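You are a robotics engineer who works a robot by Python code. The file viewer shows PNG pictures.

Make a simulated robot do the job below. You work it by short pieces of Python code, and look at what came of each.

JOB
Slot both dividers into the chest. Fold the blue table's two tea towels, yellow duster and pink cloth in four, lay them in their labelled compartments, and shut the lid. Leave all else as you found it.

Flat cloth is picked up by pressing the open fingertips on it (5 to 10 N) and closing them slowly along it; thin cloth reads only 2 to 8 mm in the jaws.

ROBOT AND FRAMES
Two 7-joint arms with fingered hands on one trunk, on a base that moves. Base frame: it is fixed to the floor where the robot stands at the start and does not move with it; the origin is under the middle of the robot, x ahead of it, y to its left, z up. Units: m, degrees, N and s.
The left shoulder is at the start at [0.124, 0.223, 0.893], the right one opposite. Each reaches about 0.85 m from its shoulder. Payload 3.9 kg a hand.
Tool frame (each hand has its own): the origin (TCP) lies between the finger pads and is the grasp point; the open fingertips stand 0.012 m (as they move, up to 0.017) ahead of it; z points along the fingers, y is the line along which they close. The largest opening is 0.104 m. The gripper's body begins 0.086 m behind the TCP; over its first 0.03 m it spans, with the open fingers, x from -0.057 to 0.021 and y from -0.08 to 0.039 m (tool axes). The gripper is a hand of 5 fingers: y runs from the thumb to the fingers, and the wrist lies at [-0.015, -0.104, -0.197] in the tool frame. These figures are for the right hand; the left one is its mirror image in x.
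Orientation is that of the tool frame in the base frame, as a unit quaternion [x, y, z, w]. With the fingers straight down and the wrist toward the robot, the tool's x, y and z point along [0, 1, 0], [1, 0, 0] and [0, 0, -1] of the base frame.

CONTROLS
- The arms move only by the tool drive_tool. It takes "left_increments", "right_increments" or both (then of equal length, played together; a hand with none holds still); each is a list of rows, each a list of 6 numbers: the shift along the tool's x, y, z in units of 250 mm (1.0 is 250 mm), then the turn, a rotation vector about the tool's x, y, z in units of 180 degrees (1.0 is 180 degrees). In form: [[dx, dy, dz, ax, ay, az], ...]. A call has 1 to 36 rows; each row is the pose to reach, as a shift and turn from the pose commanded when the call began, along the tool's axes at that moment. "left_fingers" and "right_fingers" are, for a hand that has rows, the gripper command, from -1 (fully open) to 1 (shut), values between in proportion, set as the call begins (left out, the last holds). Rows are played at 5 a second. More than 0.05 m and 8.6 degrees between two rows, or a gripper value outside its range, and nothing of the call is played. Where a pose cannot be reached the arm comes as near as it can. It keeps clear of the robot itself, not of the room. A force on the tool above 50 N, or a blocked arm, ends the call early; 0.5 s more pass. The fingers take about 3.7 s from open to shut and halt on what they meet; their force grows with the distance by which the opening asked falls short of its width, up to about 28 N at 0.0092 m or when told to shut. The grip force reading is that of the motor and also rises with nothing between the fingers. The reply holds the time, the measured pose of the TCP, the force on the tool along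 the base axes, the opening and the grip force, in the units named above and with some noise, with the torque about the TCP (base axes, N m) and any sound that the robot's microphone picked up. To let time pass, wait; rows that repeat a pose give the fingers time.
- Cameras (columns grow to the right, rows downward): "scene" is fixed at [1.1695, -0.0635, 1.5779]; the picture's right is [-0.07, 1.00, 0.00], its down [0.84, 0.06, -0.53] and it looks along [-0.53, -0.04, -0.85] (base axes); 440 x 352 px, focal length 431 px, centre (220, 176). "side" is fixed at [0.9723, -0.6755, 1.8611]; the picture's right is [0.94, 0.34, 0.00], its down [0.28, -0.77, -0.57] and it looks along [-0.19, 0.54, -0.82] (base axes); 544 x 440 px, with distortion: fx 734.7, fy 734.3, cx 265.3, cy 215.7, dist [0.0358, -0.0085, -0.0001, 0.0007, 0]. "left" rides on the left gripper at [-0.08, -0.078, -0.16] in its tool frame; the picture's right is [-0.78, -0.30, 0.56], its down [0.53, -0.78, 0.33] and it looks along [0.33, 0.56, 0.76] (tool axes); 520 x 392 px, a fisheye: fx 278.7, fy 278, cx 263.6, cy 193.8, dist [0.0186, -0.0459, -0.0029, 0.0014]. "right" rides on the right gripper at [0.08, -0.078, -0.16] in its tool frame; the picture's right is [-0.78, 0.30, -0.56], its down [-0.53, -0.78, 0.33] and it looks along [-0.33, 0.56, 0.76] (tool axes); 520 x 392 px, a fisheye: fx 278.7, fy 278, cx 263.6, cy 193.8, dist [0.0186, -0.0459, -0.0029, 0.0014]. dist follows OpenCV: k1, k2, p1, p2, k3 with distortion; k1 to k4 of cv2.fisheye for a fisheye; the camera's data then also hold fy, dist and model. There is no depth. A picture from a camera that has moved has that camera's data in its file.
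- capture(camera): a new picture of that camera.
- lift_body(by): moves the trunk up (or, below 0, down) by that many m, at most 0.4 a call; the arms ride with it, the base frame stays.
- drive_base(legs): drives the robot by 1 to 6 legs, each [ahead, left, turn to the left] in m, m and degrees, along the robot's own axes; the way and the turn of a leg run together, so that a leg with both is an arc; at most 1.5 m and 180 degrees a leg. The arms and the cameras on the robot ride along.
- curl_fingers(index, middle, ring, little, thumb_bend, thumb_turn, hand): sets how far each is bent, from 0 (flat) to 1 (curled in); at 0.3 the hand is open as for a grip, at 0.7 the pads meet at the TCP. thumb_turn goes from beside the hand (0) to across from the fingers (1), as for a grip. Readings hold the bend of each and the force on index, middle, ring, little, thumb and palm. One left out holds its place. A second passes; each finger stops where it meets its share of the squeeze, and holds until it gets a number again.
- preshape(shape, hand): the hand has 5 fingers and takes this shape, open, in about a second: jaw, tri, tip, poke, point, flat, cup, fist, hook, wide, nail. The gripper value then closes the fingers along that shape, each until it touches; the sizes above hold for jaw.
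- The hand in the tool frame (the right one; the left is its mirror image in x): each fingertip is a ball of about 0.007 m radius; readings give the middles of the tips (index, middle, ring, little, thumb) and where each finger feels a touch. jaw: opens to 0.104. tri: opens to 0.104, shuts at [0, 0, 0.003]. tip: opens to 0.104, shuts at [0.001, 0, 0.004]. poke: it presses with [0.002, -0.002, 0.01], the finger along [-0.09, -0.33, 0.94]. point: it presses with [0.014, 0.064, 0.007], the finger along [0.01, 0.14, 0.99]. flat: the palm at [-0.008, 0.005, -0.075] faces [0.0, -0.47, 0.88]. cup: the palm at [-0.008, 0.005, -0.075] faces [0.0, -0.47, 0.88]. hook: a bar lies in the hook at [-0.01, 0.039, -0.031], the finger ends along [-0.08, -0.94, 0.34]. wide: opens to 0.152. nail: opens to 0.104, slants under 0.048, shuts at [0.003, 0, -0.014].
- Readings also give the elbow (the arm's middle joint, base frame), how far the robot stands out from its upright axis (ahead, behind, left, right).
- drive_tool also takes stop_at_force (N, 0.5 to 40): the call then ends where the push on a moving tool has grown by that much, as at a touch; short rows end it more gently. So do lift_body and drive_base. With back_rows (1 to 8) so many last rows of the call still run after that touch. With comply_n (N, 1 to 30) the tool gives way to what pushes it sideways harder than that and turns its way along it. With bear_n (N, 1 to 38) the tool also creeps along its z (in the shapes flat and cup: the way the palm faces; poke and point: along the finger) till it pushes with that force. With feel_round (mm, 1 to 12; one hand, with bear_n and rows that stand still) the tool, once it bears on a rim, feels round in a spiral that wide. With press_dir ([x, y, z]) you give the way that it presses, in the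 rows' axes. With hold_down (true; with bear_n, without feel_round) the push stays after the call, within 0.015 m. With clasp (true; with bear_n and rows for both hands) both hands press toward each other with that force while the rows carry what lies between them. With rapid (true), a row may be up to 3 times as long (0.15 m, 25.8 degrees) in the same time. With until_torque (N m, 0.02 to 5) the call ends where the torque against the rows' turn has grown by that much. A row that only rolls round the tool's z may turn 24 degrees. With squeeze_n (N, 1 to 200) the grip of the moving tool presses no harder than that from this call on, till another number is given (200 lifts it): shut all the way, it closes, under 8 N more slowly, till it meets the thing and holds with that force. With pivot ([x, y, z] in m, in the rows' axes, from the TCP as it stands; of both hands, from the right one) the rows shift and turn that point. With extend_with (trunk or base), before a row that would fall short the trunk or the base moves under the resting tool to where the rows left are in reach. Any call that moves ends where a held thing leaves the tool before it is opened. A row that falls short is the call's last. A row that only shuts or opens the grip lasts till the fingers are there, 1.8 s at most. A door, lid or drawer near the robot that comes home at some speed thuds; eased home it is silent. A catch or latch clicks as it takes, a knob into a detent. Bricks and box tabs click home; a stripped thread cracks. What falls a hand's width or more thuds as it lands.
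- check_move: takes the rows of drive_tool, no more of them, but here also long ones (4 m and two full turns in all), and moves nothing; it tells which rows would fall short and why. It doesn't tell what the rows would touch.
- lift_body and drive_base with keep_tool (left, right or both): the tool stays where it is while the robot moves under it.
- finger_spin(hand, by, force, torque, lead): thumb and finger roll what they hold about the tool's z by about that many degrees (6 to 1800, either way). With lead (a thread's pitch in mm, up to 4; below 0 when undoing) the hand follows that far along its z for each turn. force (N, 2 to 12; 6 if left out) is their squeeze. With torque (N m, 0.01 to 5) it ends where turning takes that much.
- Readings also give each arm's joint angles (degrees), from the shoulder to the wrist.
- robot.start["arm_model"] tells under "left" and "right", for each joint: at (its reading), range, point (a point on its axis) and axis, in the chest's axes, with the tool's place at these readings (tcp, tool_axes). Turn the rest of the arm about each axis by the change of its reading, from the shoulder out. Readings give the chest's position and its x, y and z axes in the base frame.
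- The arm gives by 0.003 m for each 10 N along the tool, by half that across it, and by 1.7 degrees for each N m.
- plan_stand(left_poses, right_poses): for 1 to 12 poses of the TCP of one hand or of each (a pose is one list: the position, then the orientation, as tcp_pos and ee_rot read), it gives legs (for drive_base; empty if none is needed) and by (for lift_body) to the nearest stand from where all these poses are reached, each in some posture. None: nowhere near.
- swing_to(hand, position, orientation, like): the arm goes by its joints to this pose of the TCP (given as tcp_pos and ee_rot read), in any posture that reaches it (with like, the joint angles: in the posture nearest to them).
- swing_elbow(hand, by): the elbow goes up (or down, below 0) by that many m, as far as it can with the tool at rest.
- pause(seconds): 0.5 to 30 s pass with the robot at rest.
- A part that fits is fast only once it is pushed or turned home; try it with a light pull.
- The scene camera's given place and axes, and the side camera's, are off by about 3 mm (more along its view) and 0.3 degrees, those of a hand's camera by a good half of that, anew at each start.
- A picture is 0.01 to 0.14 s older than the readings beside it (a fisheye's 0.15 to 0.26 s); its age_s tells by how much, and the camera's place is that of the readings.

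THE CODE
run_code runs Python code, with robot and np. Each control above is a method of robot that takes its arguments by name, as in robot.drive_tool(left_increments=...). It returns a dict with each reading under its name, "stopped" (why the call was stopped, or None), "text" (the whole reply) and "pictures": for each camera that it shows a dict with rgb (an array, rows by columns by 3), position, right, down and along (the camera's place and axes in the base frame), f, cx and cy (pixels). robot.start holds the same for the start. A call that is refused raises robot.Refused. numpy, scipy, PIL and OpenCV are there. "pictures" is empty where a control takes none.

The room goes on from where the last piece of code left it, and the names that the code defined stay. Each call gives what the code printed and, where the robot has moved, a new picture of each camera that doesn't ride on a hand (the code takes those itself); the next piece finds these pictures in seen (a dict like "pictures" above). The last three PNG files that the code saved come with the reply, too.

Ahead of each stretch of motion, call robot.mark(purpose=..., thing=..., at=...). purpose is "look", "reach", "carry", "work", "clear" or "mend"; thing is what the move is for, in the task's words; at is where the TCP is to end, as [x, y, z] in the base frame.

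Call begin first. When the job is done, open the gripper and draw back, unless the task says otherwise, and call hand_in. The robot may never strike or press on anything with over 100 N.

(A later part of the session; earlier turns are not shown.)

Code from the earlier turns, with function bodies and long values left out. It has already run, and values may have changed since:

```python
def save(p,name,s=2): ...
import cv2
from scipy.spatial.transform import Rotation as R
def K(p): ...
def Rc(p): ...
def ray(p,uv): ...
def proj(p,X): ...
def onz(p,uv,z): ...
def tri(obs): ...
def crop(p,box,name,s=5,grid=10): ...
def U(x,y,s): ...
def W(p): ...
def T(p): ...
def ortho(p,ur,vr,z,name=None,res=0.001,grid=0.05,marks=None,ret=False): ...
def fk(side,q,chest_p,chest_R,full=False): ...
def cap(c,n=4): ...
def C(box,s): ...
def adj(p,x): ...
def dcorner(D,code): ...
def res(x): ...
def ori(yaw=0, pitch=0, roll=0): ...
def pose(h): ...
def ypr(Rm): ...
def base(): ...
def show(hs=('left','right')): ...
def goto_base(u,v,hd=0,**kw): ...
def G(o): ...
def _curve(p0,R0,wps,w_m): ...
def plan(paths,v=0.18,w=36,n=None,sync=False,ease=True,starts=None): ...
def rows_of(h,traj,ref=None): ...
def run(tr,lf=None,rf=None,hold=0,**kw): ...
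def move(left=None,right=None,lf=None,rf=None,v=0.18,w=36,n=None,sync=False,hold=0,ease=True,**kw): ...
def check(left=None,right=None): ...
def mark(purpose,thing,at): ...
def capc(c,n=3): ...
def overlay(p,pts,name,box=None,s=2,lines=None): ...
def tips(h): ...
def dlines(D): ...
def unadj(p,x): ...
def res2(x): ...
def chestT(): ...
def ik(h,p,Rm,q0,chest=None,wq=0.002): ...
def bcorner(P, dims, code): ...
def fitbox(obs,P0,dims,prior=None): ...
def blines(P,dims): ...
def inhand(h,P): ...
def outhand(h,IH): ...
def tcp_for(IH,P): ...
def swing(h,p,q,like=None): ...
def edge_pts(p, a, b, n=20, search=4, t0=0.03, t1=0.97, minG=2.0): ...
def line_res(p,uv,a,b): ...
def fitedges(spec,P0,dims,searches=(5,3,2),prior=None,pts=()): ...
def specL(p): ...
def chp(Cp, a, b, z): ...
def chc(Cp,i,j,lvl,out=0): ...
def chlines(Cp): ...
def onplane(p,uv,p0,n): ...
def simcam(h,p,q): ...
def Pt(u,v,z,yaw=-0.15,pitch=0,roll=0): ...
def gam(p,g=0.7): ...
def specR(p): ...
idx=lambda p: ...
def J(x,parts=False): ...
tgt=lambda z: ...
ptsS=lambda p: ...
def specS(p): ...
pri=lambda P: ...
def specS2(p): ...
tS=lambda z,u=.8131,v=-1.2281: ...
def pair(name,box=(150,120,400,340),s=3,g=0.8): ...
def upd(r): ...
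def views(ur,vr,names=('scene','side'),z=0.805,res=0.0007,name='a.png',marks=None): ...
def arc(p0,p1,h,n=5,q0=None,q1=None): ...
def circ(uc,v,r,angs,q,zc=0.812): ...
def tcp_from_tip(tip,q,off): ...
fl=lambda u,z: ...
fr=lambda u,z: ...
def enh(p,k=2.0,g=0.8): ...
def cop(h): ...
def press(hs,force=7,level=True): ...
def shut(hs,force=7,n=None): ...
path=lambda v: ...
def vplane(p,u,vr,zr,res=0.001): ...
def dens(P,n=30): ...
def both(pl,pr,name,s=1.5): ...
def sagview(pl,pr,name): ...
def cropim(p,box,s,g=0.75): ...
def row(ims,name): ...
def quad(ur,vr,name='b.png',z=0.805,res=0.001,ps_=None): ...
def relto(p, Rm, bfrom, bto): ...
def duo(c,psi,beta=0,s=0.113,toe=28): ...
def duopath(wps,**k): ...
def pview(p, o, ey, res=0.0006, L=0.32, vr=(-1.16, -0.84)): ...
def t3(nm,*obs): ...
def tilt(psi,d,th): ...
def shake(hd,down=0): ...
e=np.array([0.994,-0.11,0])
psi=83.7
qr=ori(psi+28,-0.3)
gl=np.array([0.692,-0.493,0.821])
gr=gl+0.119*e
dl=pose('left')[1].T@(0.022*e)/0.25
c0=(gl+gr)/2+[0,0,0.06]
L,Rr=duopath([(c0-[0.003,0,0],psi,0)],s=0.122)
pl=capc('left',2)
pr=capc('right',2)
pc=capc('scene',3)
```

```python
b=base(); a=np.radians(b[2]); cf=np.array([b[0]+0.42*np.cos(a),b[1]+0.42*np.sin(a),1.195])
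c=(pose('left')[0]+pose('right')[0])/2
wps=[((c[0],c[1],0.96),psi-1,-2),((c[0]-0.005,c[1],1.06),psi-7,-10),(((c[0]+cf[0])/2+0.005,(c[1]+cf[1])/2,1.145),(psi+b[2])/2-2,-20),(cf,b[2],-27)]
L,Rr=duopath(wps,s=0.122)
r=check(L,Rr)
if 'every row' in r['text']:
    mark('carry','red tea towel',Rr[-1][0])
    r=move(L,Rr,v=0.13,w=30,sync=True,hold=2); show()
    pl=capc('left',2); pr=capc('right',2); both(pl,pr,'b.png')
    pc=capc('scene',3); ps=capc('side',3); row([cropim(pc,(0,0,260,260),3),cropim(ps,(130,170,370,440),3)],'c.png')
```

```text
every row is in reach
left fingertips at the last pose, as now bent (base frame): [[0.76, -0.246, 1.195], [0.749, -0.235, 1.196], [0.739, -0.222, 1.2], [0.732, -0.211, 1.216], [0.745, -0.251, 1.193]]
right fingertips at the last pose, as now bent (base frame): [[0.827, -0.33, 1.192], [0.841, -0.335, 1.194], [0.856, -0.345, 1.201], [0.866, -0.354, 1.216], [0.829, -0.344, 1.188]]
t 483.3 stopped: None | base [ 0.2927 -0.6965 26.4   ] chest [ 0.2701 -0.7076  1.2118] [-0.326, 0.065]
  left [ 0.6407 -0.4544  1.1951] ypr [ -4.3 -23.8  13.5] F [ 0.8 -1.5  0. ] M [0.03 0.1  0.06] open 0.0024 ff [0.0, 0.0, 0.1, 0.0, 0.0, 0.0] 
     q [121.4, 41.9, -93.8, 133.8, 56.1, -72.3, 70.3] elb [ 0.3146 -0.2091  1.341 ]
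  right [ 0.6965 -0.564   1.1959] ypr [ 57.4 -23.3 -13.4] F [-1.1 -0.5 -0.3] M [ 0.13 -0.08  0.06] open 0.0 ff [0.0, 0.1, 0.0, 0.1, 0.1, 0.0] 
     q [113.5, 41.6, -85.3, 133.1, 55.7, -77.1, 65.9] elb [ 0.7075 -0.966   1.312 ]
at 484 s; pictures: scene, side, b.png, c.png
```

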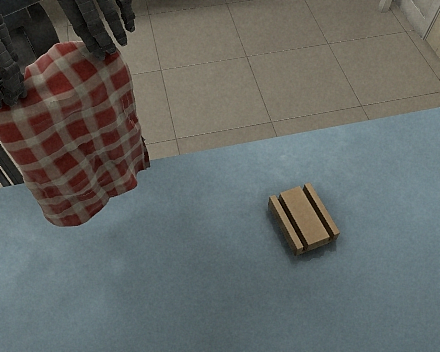

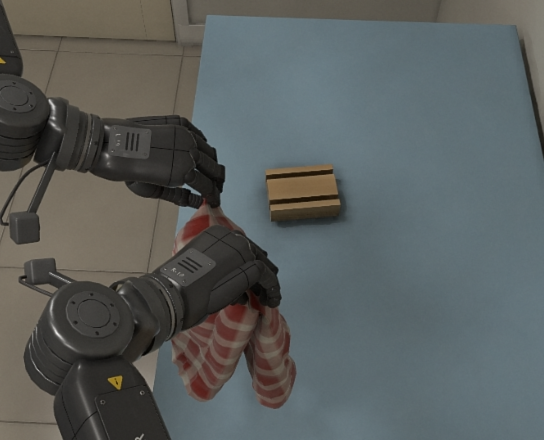

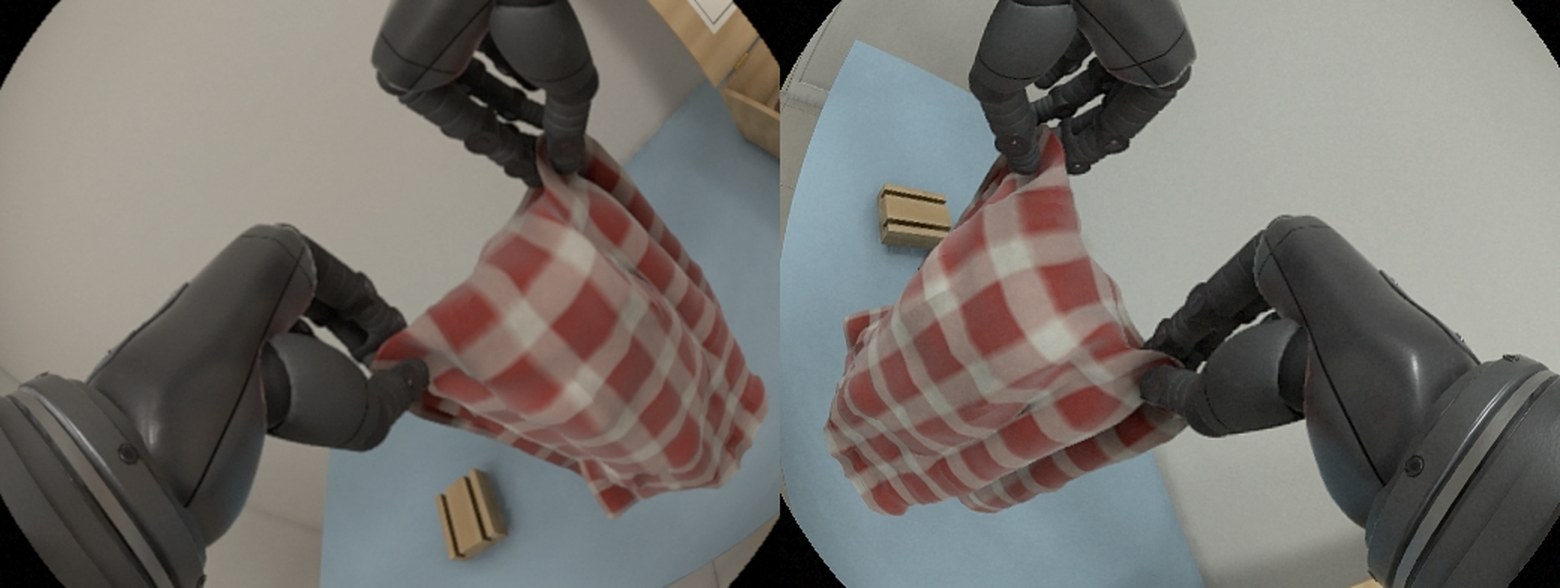

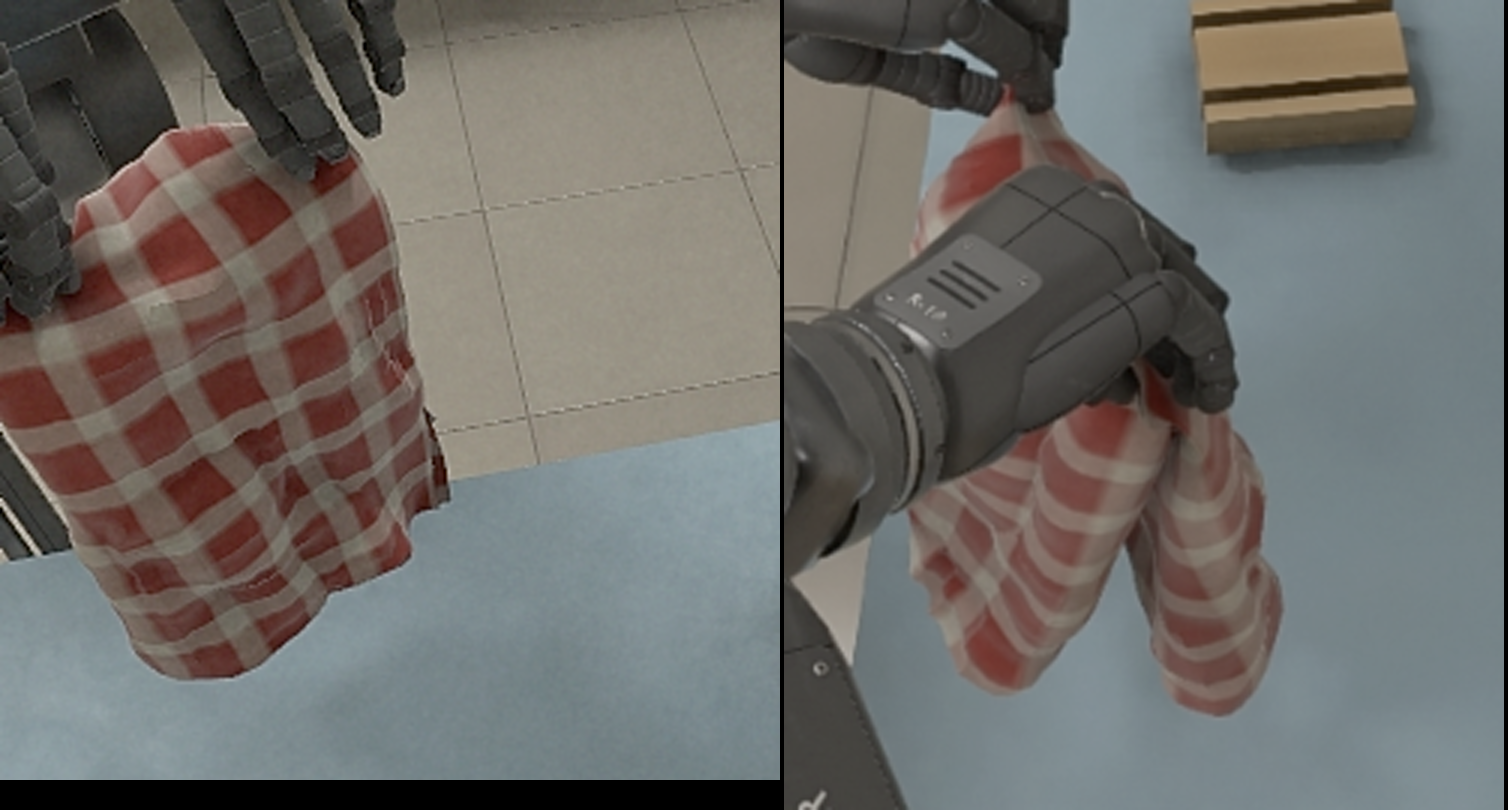

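```python
pl=capc('left',4); pr=capc('right',4); pc=capc('scene',4); ps=capc('side',4)
row([cropim(pl,(250,150,520,360),4),cropim(pr,(20,70,220,360),4)],'a.png')
row([cropim(pc,(20,90,170,240),6,.7),cropim(ps,(160,300,310,420),6,.8)],'b.png')
A=R.from_euler('z',-b[2],degrees=True).as_matrix()
for nm,obs in [('far left',[(pl,U(615,517,1.5)),(pr,U(846-780,318,1.5)),(pc,U(450,500,3))]),('near right',[(pl,U(765,410,1.5)),(pr,U(895-780,515,1.5)),(ps,C((130,170),3)(1005-784,692))]),('far right',[(pr,U(985-780,512,1.5)),(pc,U(170,677,3)),(ps,C((130,170),3)(1215-784,715))])]:
    X,er=tri(obs); print(nm,T(X),'rel',A@(T(X)-cf),er)
```

```text
far left [ 0.6321 -0.4185  0.913 ] rel [ 0.0077  0.0981 -0.282 ] [array([-1.1, -1.7]), array([1.4, 8.9]), array([ 5. , -5.2])]
near right [ 0.6356 -0.5892  0.9311] rel [-0.0651 -0.0564 -0.2639] [array([-2.8, -8.4]), array([-8.3, -2.5]), array([-1. ,  1.8])]
far right [ 0.733  -0.5966  0.9355] rel [ 0.0188 -0.1063 -0.2595] [array([-3.4, -3.3]), array([-2.8, -1.2]), array([3.7, 1.8])]
at 484 s; pictures: a.png, b.png
```

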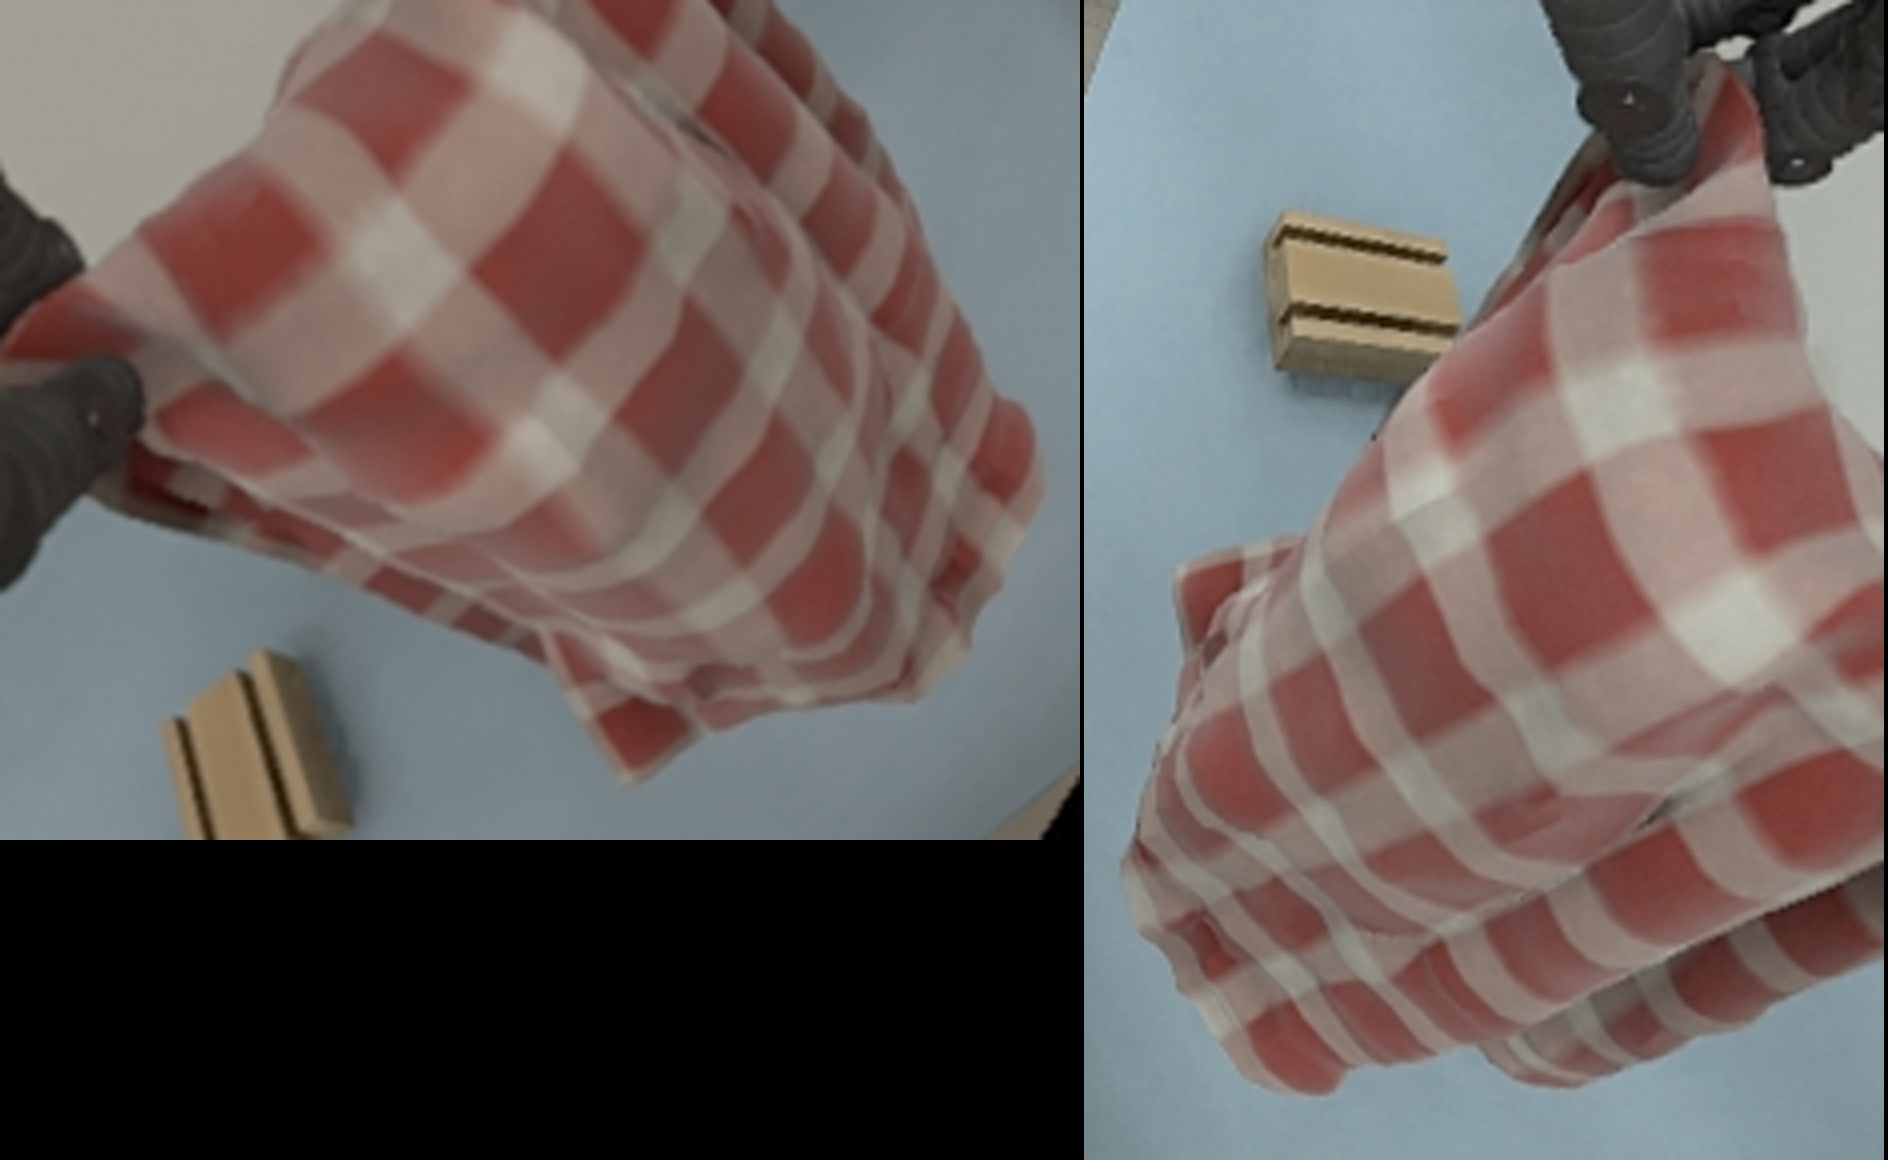

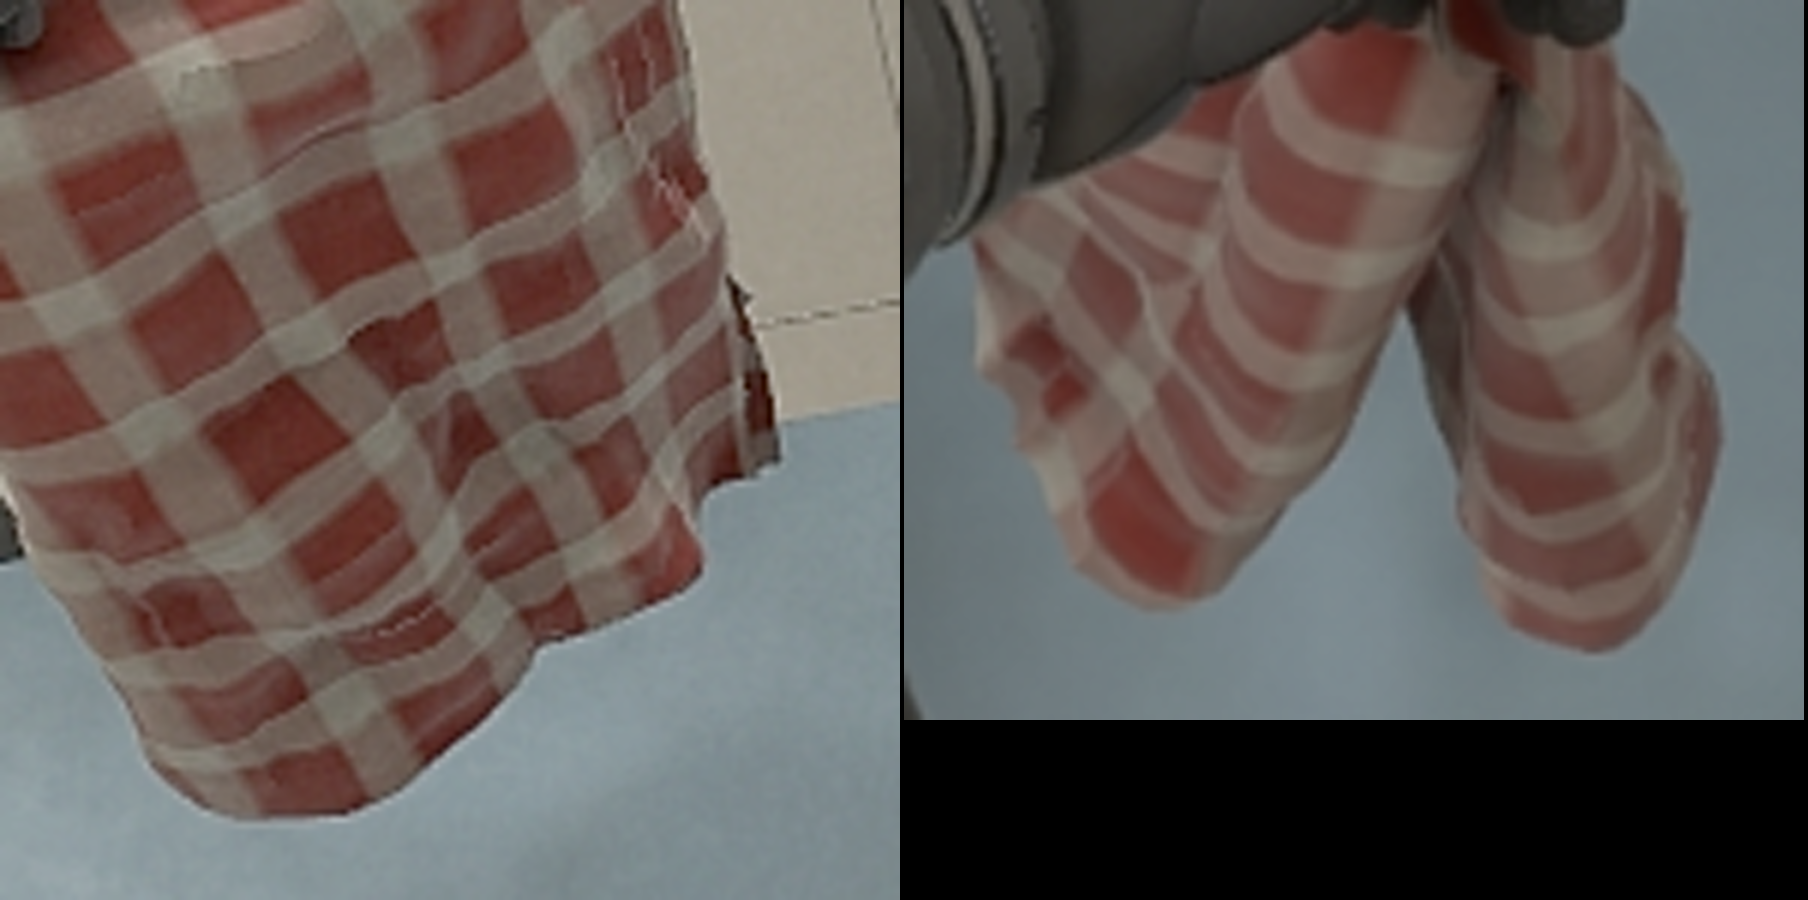

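```python
mark('carry','red tea towel',(0.73,-1.058,1.08))
r=goto_base(0.13,-0.998,0); show()
L,Rr=duopath([((0.535,-0.997,1.082),0,-8)],s=0.122)
r=move(L,Rr,v=0.15,sync=True)
r=goto_base(0.32,-0.998,0); show()
pl=capc('left',3); pr=capc('right',3); both(pl,pr,'a.png')
c=(pose('left')[0]+pose('right')[0])/2
row([pview(p,c,(c[0]-0.61,0,c[2]-0.915)) for p in (pl,pr)],'b.png')
```

```text
t 487.1 stopped: None | base [ 0.1308 -0.9961  0.    ] chest [ 0.1045 -0.998   1.2118] [-0.326, 0.065]
  left [ 0.5486 -0.936   1.1954] ypr [-30.6 -23.7  13.4] F [-0.1 -0.3  0. ] M [-0.    0.06 -0.01] open 0.0021 ff [0.0, 0.0, 0.1, 0.0, 0.0, 0.1] 
     q [121.4, 41.7, -93.7, 133.8, 56.1, -72.5, 70.5] elb [ 0.367  -0.5713  1.341 ]
  right [ 0.5506 -1.0585  1.1961] ypr [ 31.2 -23.6 -13.7] F [-1.1 -0.2 -0.7] M [ 0.07 -0.16  0.02] open 0.0 ff [0.1, 0.0, 0.1, 0.0, 0.0, 0.0] 
     q [113.5, 41.6, -85.3, 133.2, 55.3, -77.2, 65.9] elb [ 0.3827 -1.4231  1.312 ]
t 491.5 stopped: None | base [ 0.3259 -0.9967  0.3   ] chest [ 0.3006 -0.9986  1.2117] [-0.326, 0.065]
  left [ 0.7306 -0.9352  1.0809] ypr [-27.9  -6.9   3.8] F [ 0.2 -0.3  0.2] M [-0.01  0.08 -0.01] open 0.0021 ff [0.0, 0.0, 0.0, 0.0, 0.0, 0.0] 
     q [110.5, 41.1, -99.2, 130.6, 60.9, -67.2, 69.8] elb [ 0.5825 -0.5744  1.296 ]
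  right [ 0.7312 -1.0574  1.0813] ypr [28.4 -6.9 -3.8] F [-0.3 -0.1 -0.2] M [ 0.05 -0.05  0.01] open 0.0 ff [0.0, 0.0, 0.1, 0.1, 0.0, 0.1] 
     q [102.7, 41.3, -90.6, 130.4, 59.8, -72.8, 66.4] elb [ 0.5933 -1.4216  1.264 ]
at 492 s; pictures: scene, side, a.png, b.png
```

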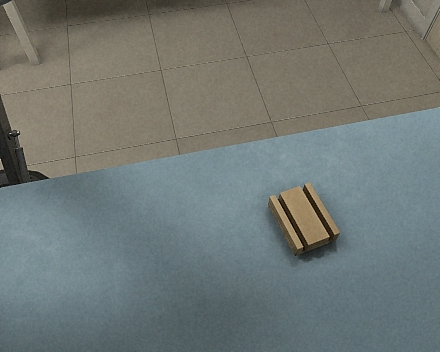

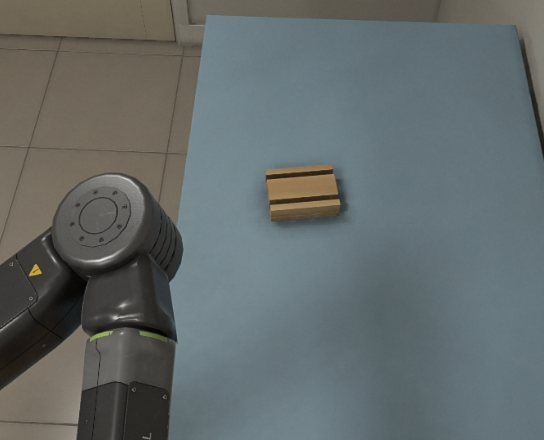

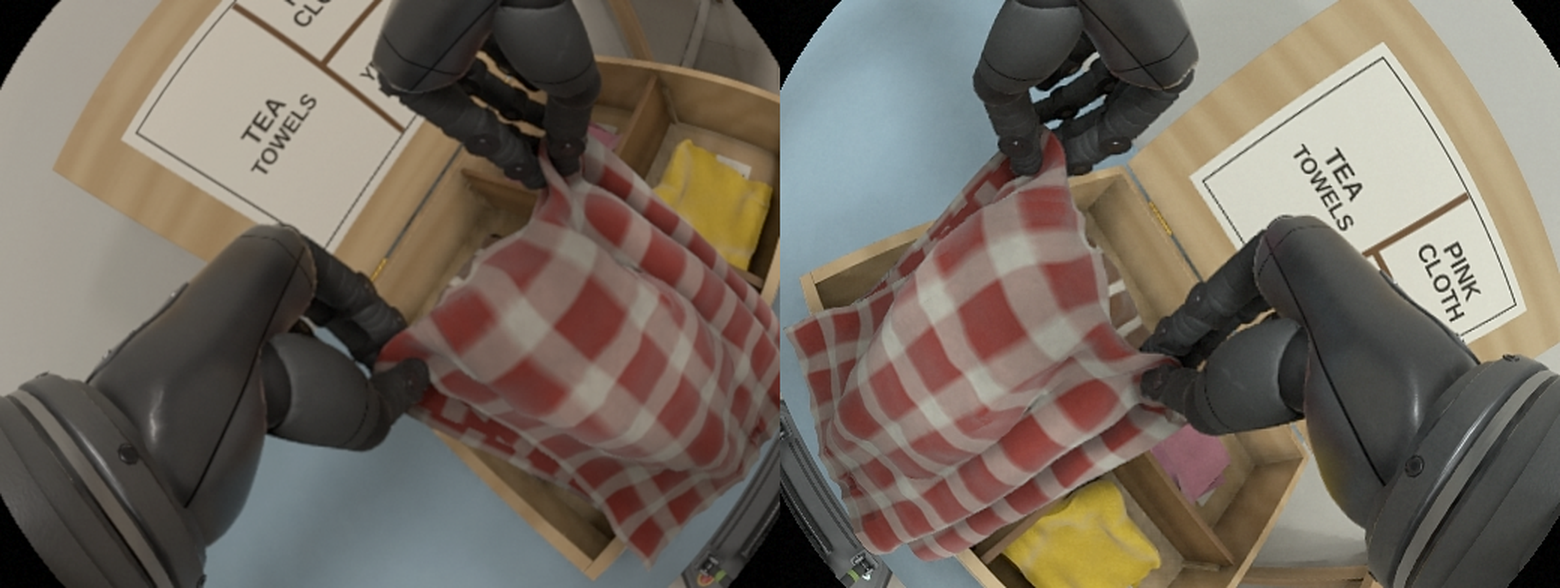

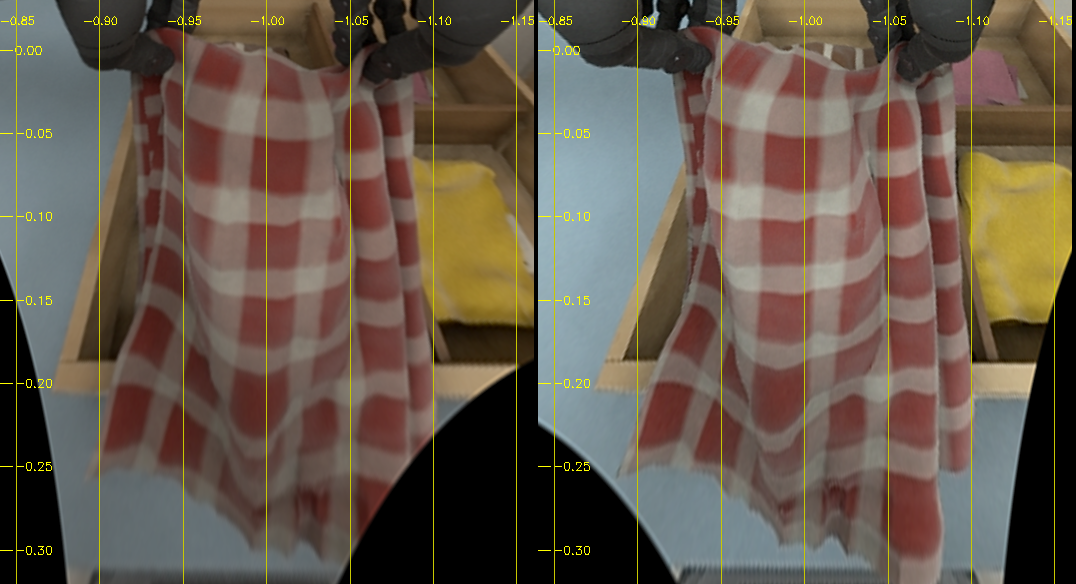

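```python
vc=-0.997
wps=[((0.79,vc,1.018),0,-2),((0.838,vc,0.962),0,4),((0.882,vc,0.925),0,9),((0.918,vc,0.905),0,12)]
L,Rr=duopath(wps,s=0.122)
r=check(L,Rr)
if 'every row' in r['text']:
    mark('carry','red tea towel',Rr[-1][0])
    r=move(L,Rr,v=0.10,sync=True); show(); print(tips('right'),tips('left'))
    pl=capc('left',3); pr=capc('right',3); both(pl,pr,'a.png')
```

```text
every row is in reach
left fingertips at the last pose, as now bent (base frame): [[1.162, -0.634, 0.899], [1.157, -0.619, 0.9], [1.157, -0.601, 0.902], [1.164, -0.586, 0.913], [1.148, -0.632, 0.907]]
right fingertips at the last pose, as now bent (base frame): [[1.184, -0.736, 0.901], [1.194, -0.749, 0.9], [1.205, -0.763, 0.903], [1.219, -0.773, 0.914], [1.179, -0.75, 0.904]]
t 495.2 stopped: None | base [ 0.3259 -0.9967  0.3   ] chest [ 0.3014 -0.9988  1.2116] [-0.326, 0.065]
  left [ 0.9174 -0.9367  0.9057] ypr [-28.6  10.4  -5.7] F [ 0.1 -0.3  0.2] M [ 0.02  0.02 -0.01] open 0.0021 ff [0.1, 0.0, 0.0, 0.0, 0.0, 0.0] 
     q [87.2, 20.3, -101.6, 65.6, 88.1, -49.7, 20.8] elb [ 0.65   -0.6787  1.187 ]
  right [ 0.9173 -1.0581  0.9063] ypr [28.7 10.3  5.8] F [0.3 0.3 0.1] M [-0.03  0.07  0.01] open 0.0 ff [0.0, 0.1, 0.0, 0.1, 0.0, 0.1] 
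     q [83.0, 21.3, -93.6, 66.2, 81.7, -54.0, 20.9] elb [ 0.6483 -1.3202  1.167 ]
[[ 0.9168 -1.0501  0.9012]
 [ 0.923  -1.0642  0.8993]
 [ 0.9298 -1.0821  0.9022]
 [ 0.9407 -1.0954  0.9133]
 [ 0.9079 -1.0613  0.9053]] [[ 0.9257 -0.9461  0.8985]
 [ 0.927  -0.9312  0.8998]
 [ 0.9315 -0.9138  0.9021]
 [ 0.9419 -0.9016  0.9123]
 [ 0.9133 -0.9401  0.9067]]
at 495 s; pictures: scene, side, a.png
```

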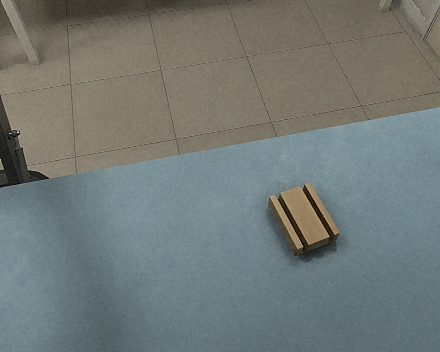

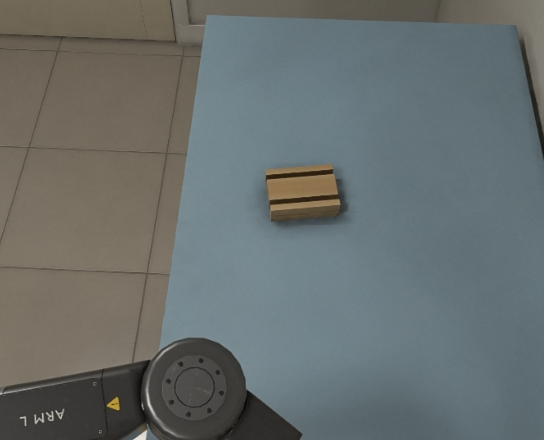

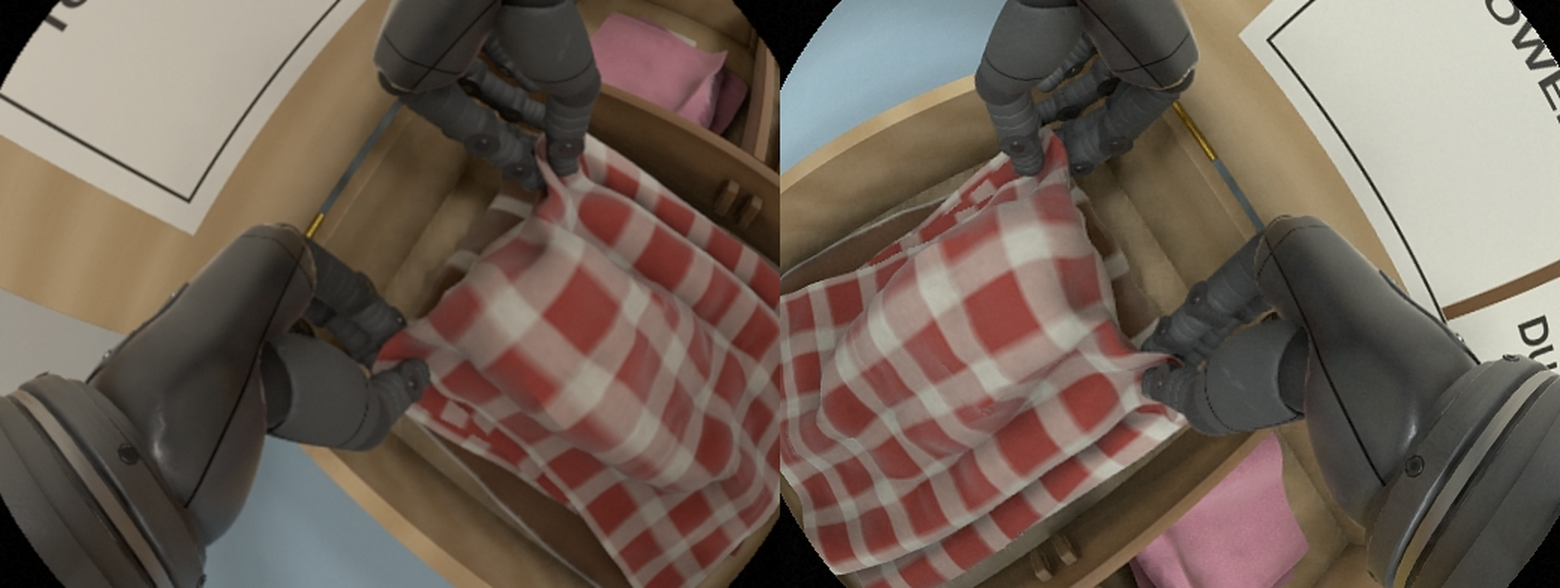

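```python
L,Rr=duopath([((0.924,vc,0.885),0,12),((0.926,vc,0.858),0,12)],s=0.122)
mark('carry','red tea towel',Rr[-1][0])
r=move(L,Rr,v=0.05,sync=True,stop_at_force=5); show()
zc=(pose('left')[0][2]+pose('right')[0][2])/2
mark('clear','red tea towel',(0.86,-1.075,1.0))
L,Rr=duopath([((0.925,vc,zc+0.002),0,12)],s=0.122)
r=move(L,Rr,n=5,lf=G(0.026),rf=G(0.026)); show()
L,Rr=duopath([((0.924,vc,0.895),0,10),((0.905,vc,0.955),0,5),((0.86,vc,1.0),0,0)],s=0.125)
r=move(L,Rr,v=0.12,sync=True); show()
pl=capc('left',3); pr=capc('right',3); both(pl,pr,'a.png')
row([ortho(gam(p,.7),(0.58,1.04),(-1.17,-0.83),0.86,None,res=0.0006) for p in (pl,pr)],'b.png')
```

```text
t 498.3 stopped: None | base [ 0.3259 -0.9967  0.3   ] chest [ 0.3013 -0.9986  1.2124] [-0.326, 0.065]
  left [ 0.926  -0.9355  0.8582] ypr [-28.6  10.3  -5.7] F [-0.2 -0.9  0.5] M [ 0.02 -0.03  0.01] open 0.0021 ff [0.1, 0.1, 0.0, 0.1, 0.0, 0.0] 
     q [81.5, 17.5, -101.0, 58.4, 87.4, -46.3, 16.5] elb [ 0.6504 -0.6945  1.156 ]
  right [ 0.9261 -1.0583  0.8577] ypr [28.3 10.7  5.5] F [0.7 0.8 0.5] M [-0.02  0.08  0.01] open 0.0 ff [0.0, 0.0, 0.0, 0.0, 0.1, 0.0] 
     q [78.6, 17.8, -94.9, 58.5, 81.9, -49.8, 17.1] elb [ 0.6498 -1.3019  1.143 ]
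t 500.5 stopped: None | base [ 0.3259 -0.9967  0.3   ] chest [ 0.3013 -0.9986  1.2124] [-0.326, 0.065]
  left [ 0.9253 -0.9357  0.8597] ypr [-28.6  10.9  -5.9] F [0.5 0.  0.3] M [ 0.02  0.06 -0.03] open 0.0264 ff [0.0, 0.0, 0.0, 0.0, 0.0, 0.1] 
     q [81.6, 17.3, -100.8, 58.1, 87.9, -47.1, 16.1] elb [ 0.651  -0.6957  1.157 ]
  right [ 0.9249 -1.0585  0.8604] ypr [28.3 10.7  5.4] F [ 0.7 -0.1  0.2] M [-0.01  0.1   0.03] open 0.0279 ff [0.0, 0.0, 0.1, 0.1, 0.0, 0.0] 
     q [78.9, 18.1, -94.8, 59.2, 81.7, -50.1, 17.6] elb [ 0.6492 -1.3038  1.144 ]
t 502.8 stopped: None | base [ 0.3259 -0.9967  0.3   ] chest [ 0.3002 -0.9986  1.2142] [-0.326, 0.065]
  left [ 0.8596 -0.9353  1.0001] ypr [-27.6  -0.1   0.1] F [-0.  -0.1  0.6] M [0.03 0.03 0.  ] open 0.0264 ff [0.1, 0.0, 0.1, 0.1, 0.0, 0.1] 
     q [99.4, 32.2, -104.2, 97.6, 68.7, -51.4, 47.9] elb [ 0.6212 -0.6155  1.252 ]
  right [ 0.8601 -1.0602  1.    ] ypr [28.   0.2  0.4] F [-0.1 -0.3  0. ] M [ 0.03 -0.01  0.01] open 0.0279 ff [0.1, 0.0, 0.1, 0.0, 0.0, 0.1] 
     q [92.3, 33.7, -94.5, 97.5, 66.0, -57.1, 44.2] elb [ 0.6231 -1.3857  1.219 ]
at 503 s; pictures: scene, side, a.png, b.png
```

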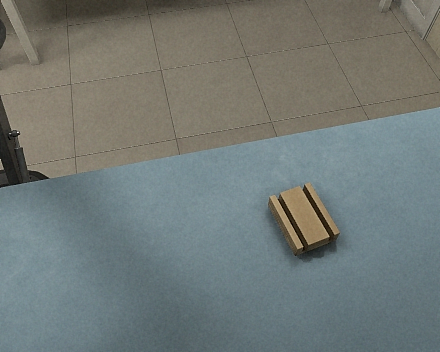

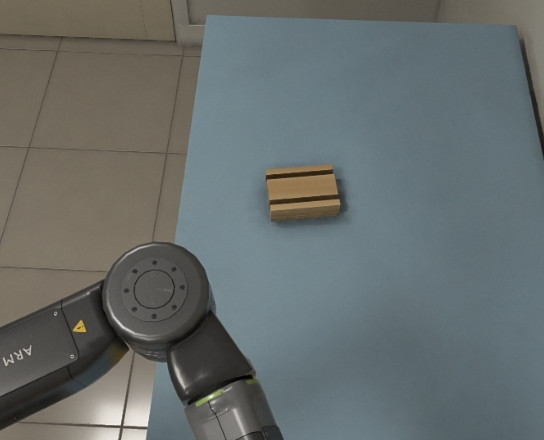

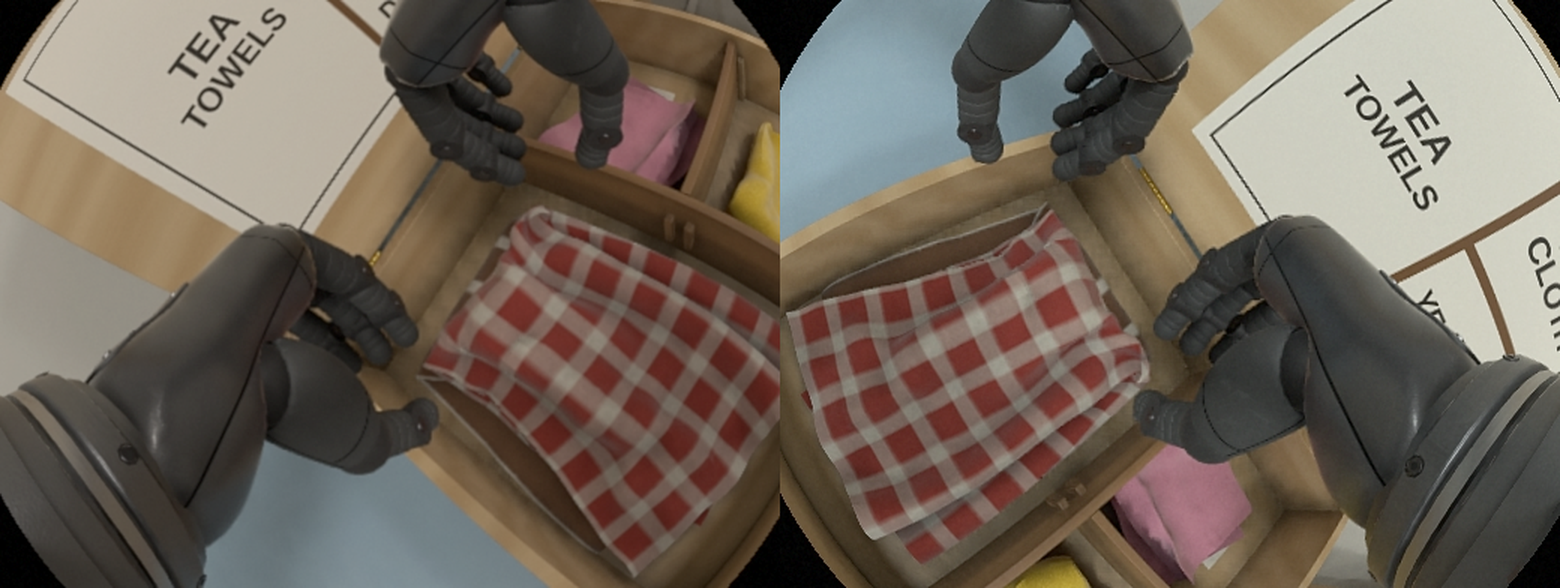

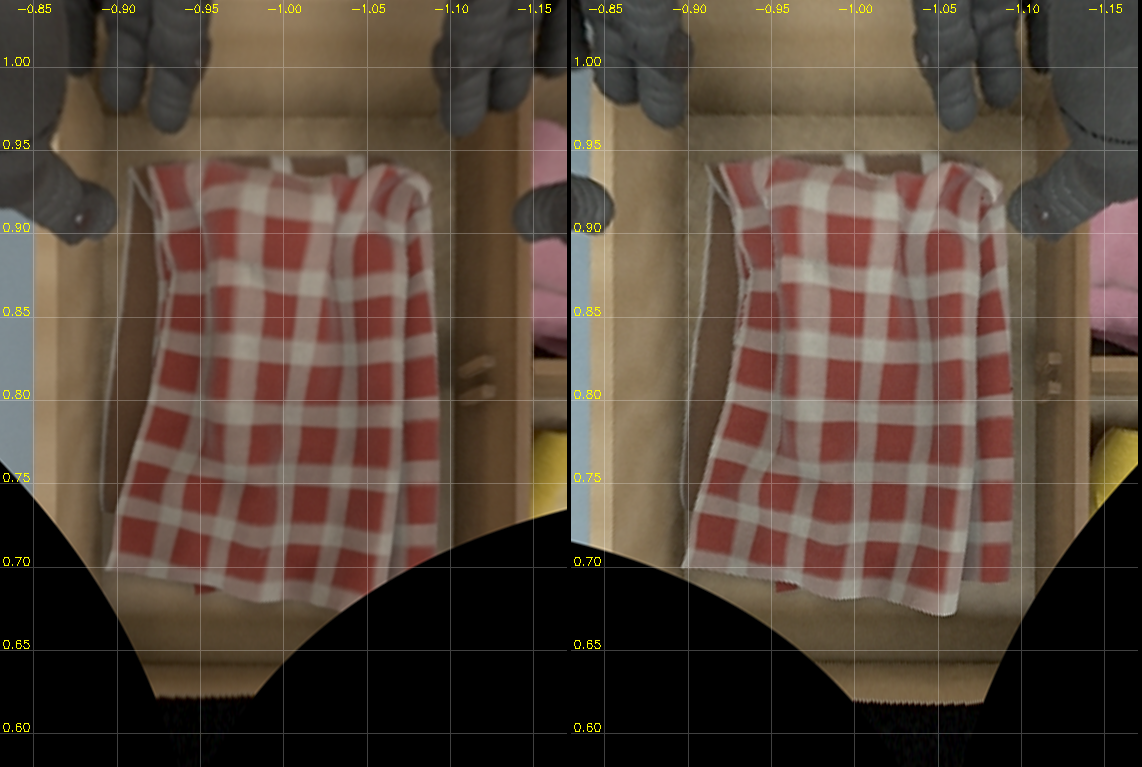

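```python
pl=capc('left',5); pr=capc('right',5)
zs=np.arange(0.812,0.93,0.003); ur=(0.64,0.99); vr=(-1.12,-0.88); res=0.0015
costs=[]
def nrm(im):
    g=im.astype(np.float32); f=np.dstack([g[...,0]-g[...,1],g.mean(-1)])
    return (f-cv2.GaussianBlur(f,(0,0),9))
for z in zs:
    a=nrm(ortho(pl,ur,vr,z,None,res=res,grid=0,ret=True)); b_=nrm(ortho(pr,ur,vr,z,None,res=res,grid=0,ret=True))
    num=cv2.GaussianBlur((a*b_).sum(-1),(0,0),6); den=np.sqrt(cv2.GaussianBlur((a*a).sum(-1),(0,0),6)*cv2.GaussianBlur((b_*b_).sum(-1),(0,0),6))+1e-3
    costs.append(num/den)
costs=np.array(costs); Z=zs[costs.argmax(0)]; Cf=costs.max(0)
np.set_printoptions(linewidth=200)
print('v    ',np.round(vr[1]-np.arange(0,Z.shape[1],13)*res,3))
for i in range(0,Z.shape[0],13): print('%.3f'%(ur[1]-i*res),' '.join('%4d'%round((Z[i,j]-0.8)*1000) if Cf[i,j]>0.7 else '   .' for j in range(0,Z.shape[1],13)))
t3('top corner',(pl,U(635,577,1.5)),(pr,U(786-780,315,1.5)))
t3('peek',(pl,U(701,527,1.5)),(pr,U(802-780,400,1.5)))
row([cropim(pl,(330,260,520,392),5,.7),cropim(pr,(0,130,170,300),5,.7)],'a.png')
```

```text
v     [-0.88  -0.9   -0.919 -0.938 -0.958 -0.978 -0.997 -1.016 -1.036 -1.056 -1.075 -1.094 -1.114]
0.990    .   39    .    .   39   66  105   66   39    .   18   21   18
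0.971    .    .    .    .   45   66  129   69   42    .    .    .    .
0.951   63    .   51    .   66   66   54   54   51    .   60    .    .
0.931   93   27   48   63   78   78  129  123   63   72   63   60    .
0.912   21   24   33   54   81   87   75   78   75   63   57   51    .
0.892   21   24   30   39   75   87   84   81   66   57   54   51   39
0.873   21   24   30   36   72   81   81   75   57   60   57   51   42
0.853   24   27   33   39   69   78   72   66   54   57   57   51   42
0.834   24   27   39   39   57   72   69   63   48   57   57   51   45
0.815   21   30   39   39   57   66   57   54   45   54   54   48   33
0.795   21   33   39   33   51   63   51   48   42   54   54   51   33
0.775   24   36   39   39   51   60   45   42   39   51   54   48   33
0.756   78   36   39   45   45   51   42   39   42   54   54   48   27
0.736   84   36   36   39   45   45   39   36   39   54   51   45   27
0.717   39   39   33   33   39   42   39   36   39   51   48   39   27
0.698  129   39   30   30   33   36   36   36   39   45    .    .    .
0.678  102    .    .    .   12   30   33   30   24    .    .    .    .
0.658   78    .    .    .    .   24   30    .    .    .    .    .    .
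top corner [ 0.6937 -0.887   0.8349] [(np.float64(-0.5), np.float64(-0.6)), (np.float64(-0.7), np.float64(0.3))]
peek [ 0.6667 -0.9407  0.791 ] [(np.float64(-0.7), np.float64(-0.7)), (np.float64(-0.9), np.float64(0.4))]
at 503 s; pictures: a.png
```

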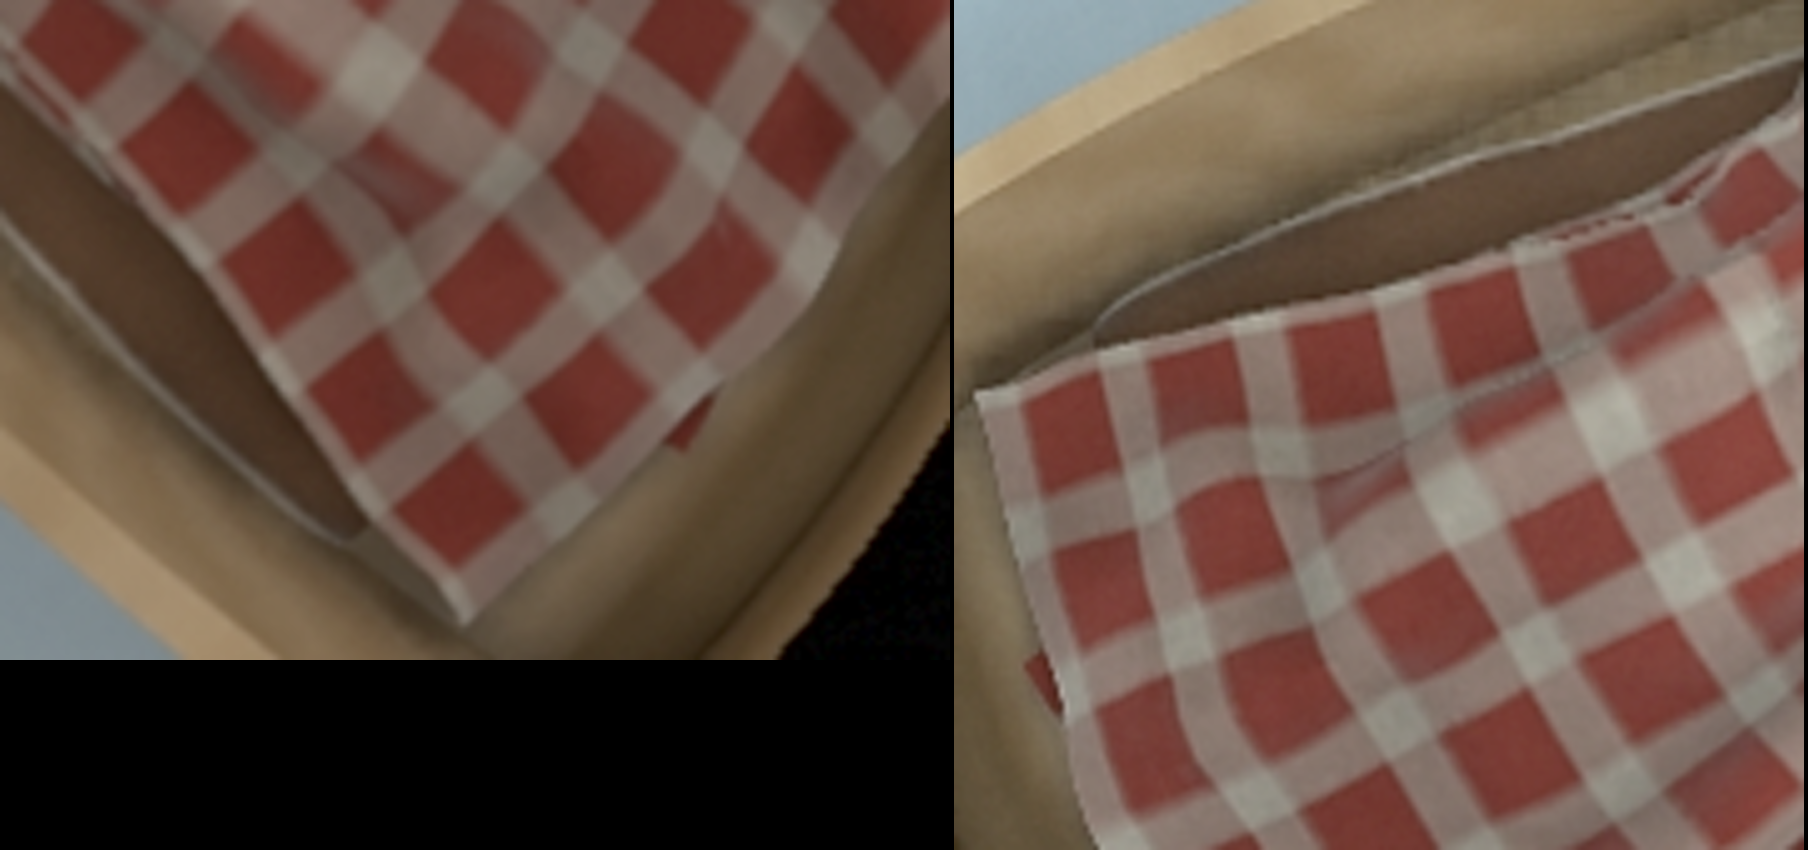

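```python
import inspect
pl=capc('left',2); pr=capc('right',2)
both(pl,pr,'now.png')
show()
```

```text
t 502.8 stopped: None | base [ 0.3259 -0.9967  0.3   ] chest [ 0.3002 -0.9986  1.2142] [-0.326, 0.065]
  left [ 0.8596 -0.9353  1.0001] ypr [-27.6  -0.1   0.1] F [-0.  -0.1  0.6] M [0.03 0.03 0.  ] open 0.0264 ff [0.1, 0.0, 0.1, 0.1, 0.0, 0.1] 
     q [99.4, 32.2, -104.2, 97.6, 68.7, -51.4, 47.9] elb [ 0.6212 -0.6155  1.252 ]
  right [ 0.8601 -1.0602  1.    ] ypr [28.   0.2  0.4] F [-0.1 -0.3  0. ] M [ 0.03 -0.01  0.01] open 0.0279 ff [0.1, 0.0, 0.1, 0.0, 0.0, 0.1] 
     q [92.3, 33.7, -94.5, 97.5, 66.0, -57.1, 44.2] elb [ 0.6231 -1.3857  1.219 ]
at 503 s; pictures: now.png
```

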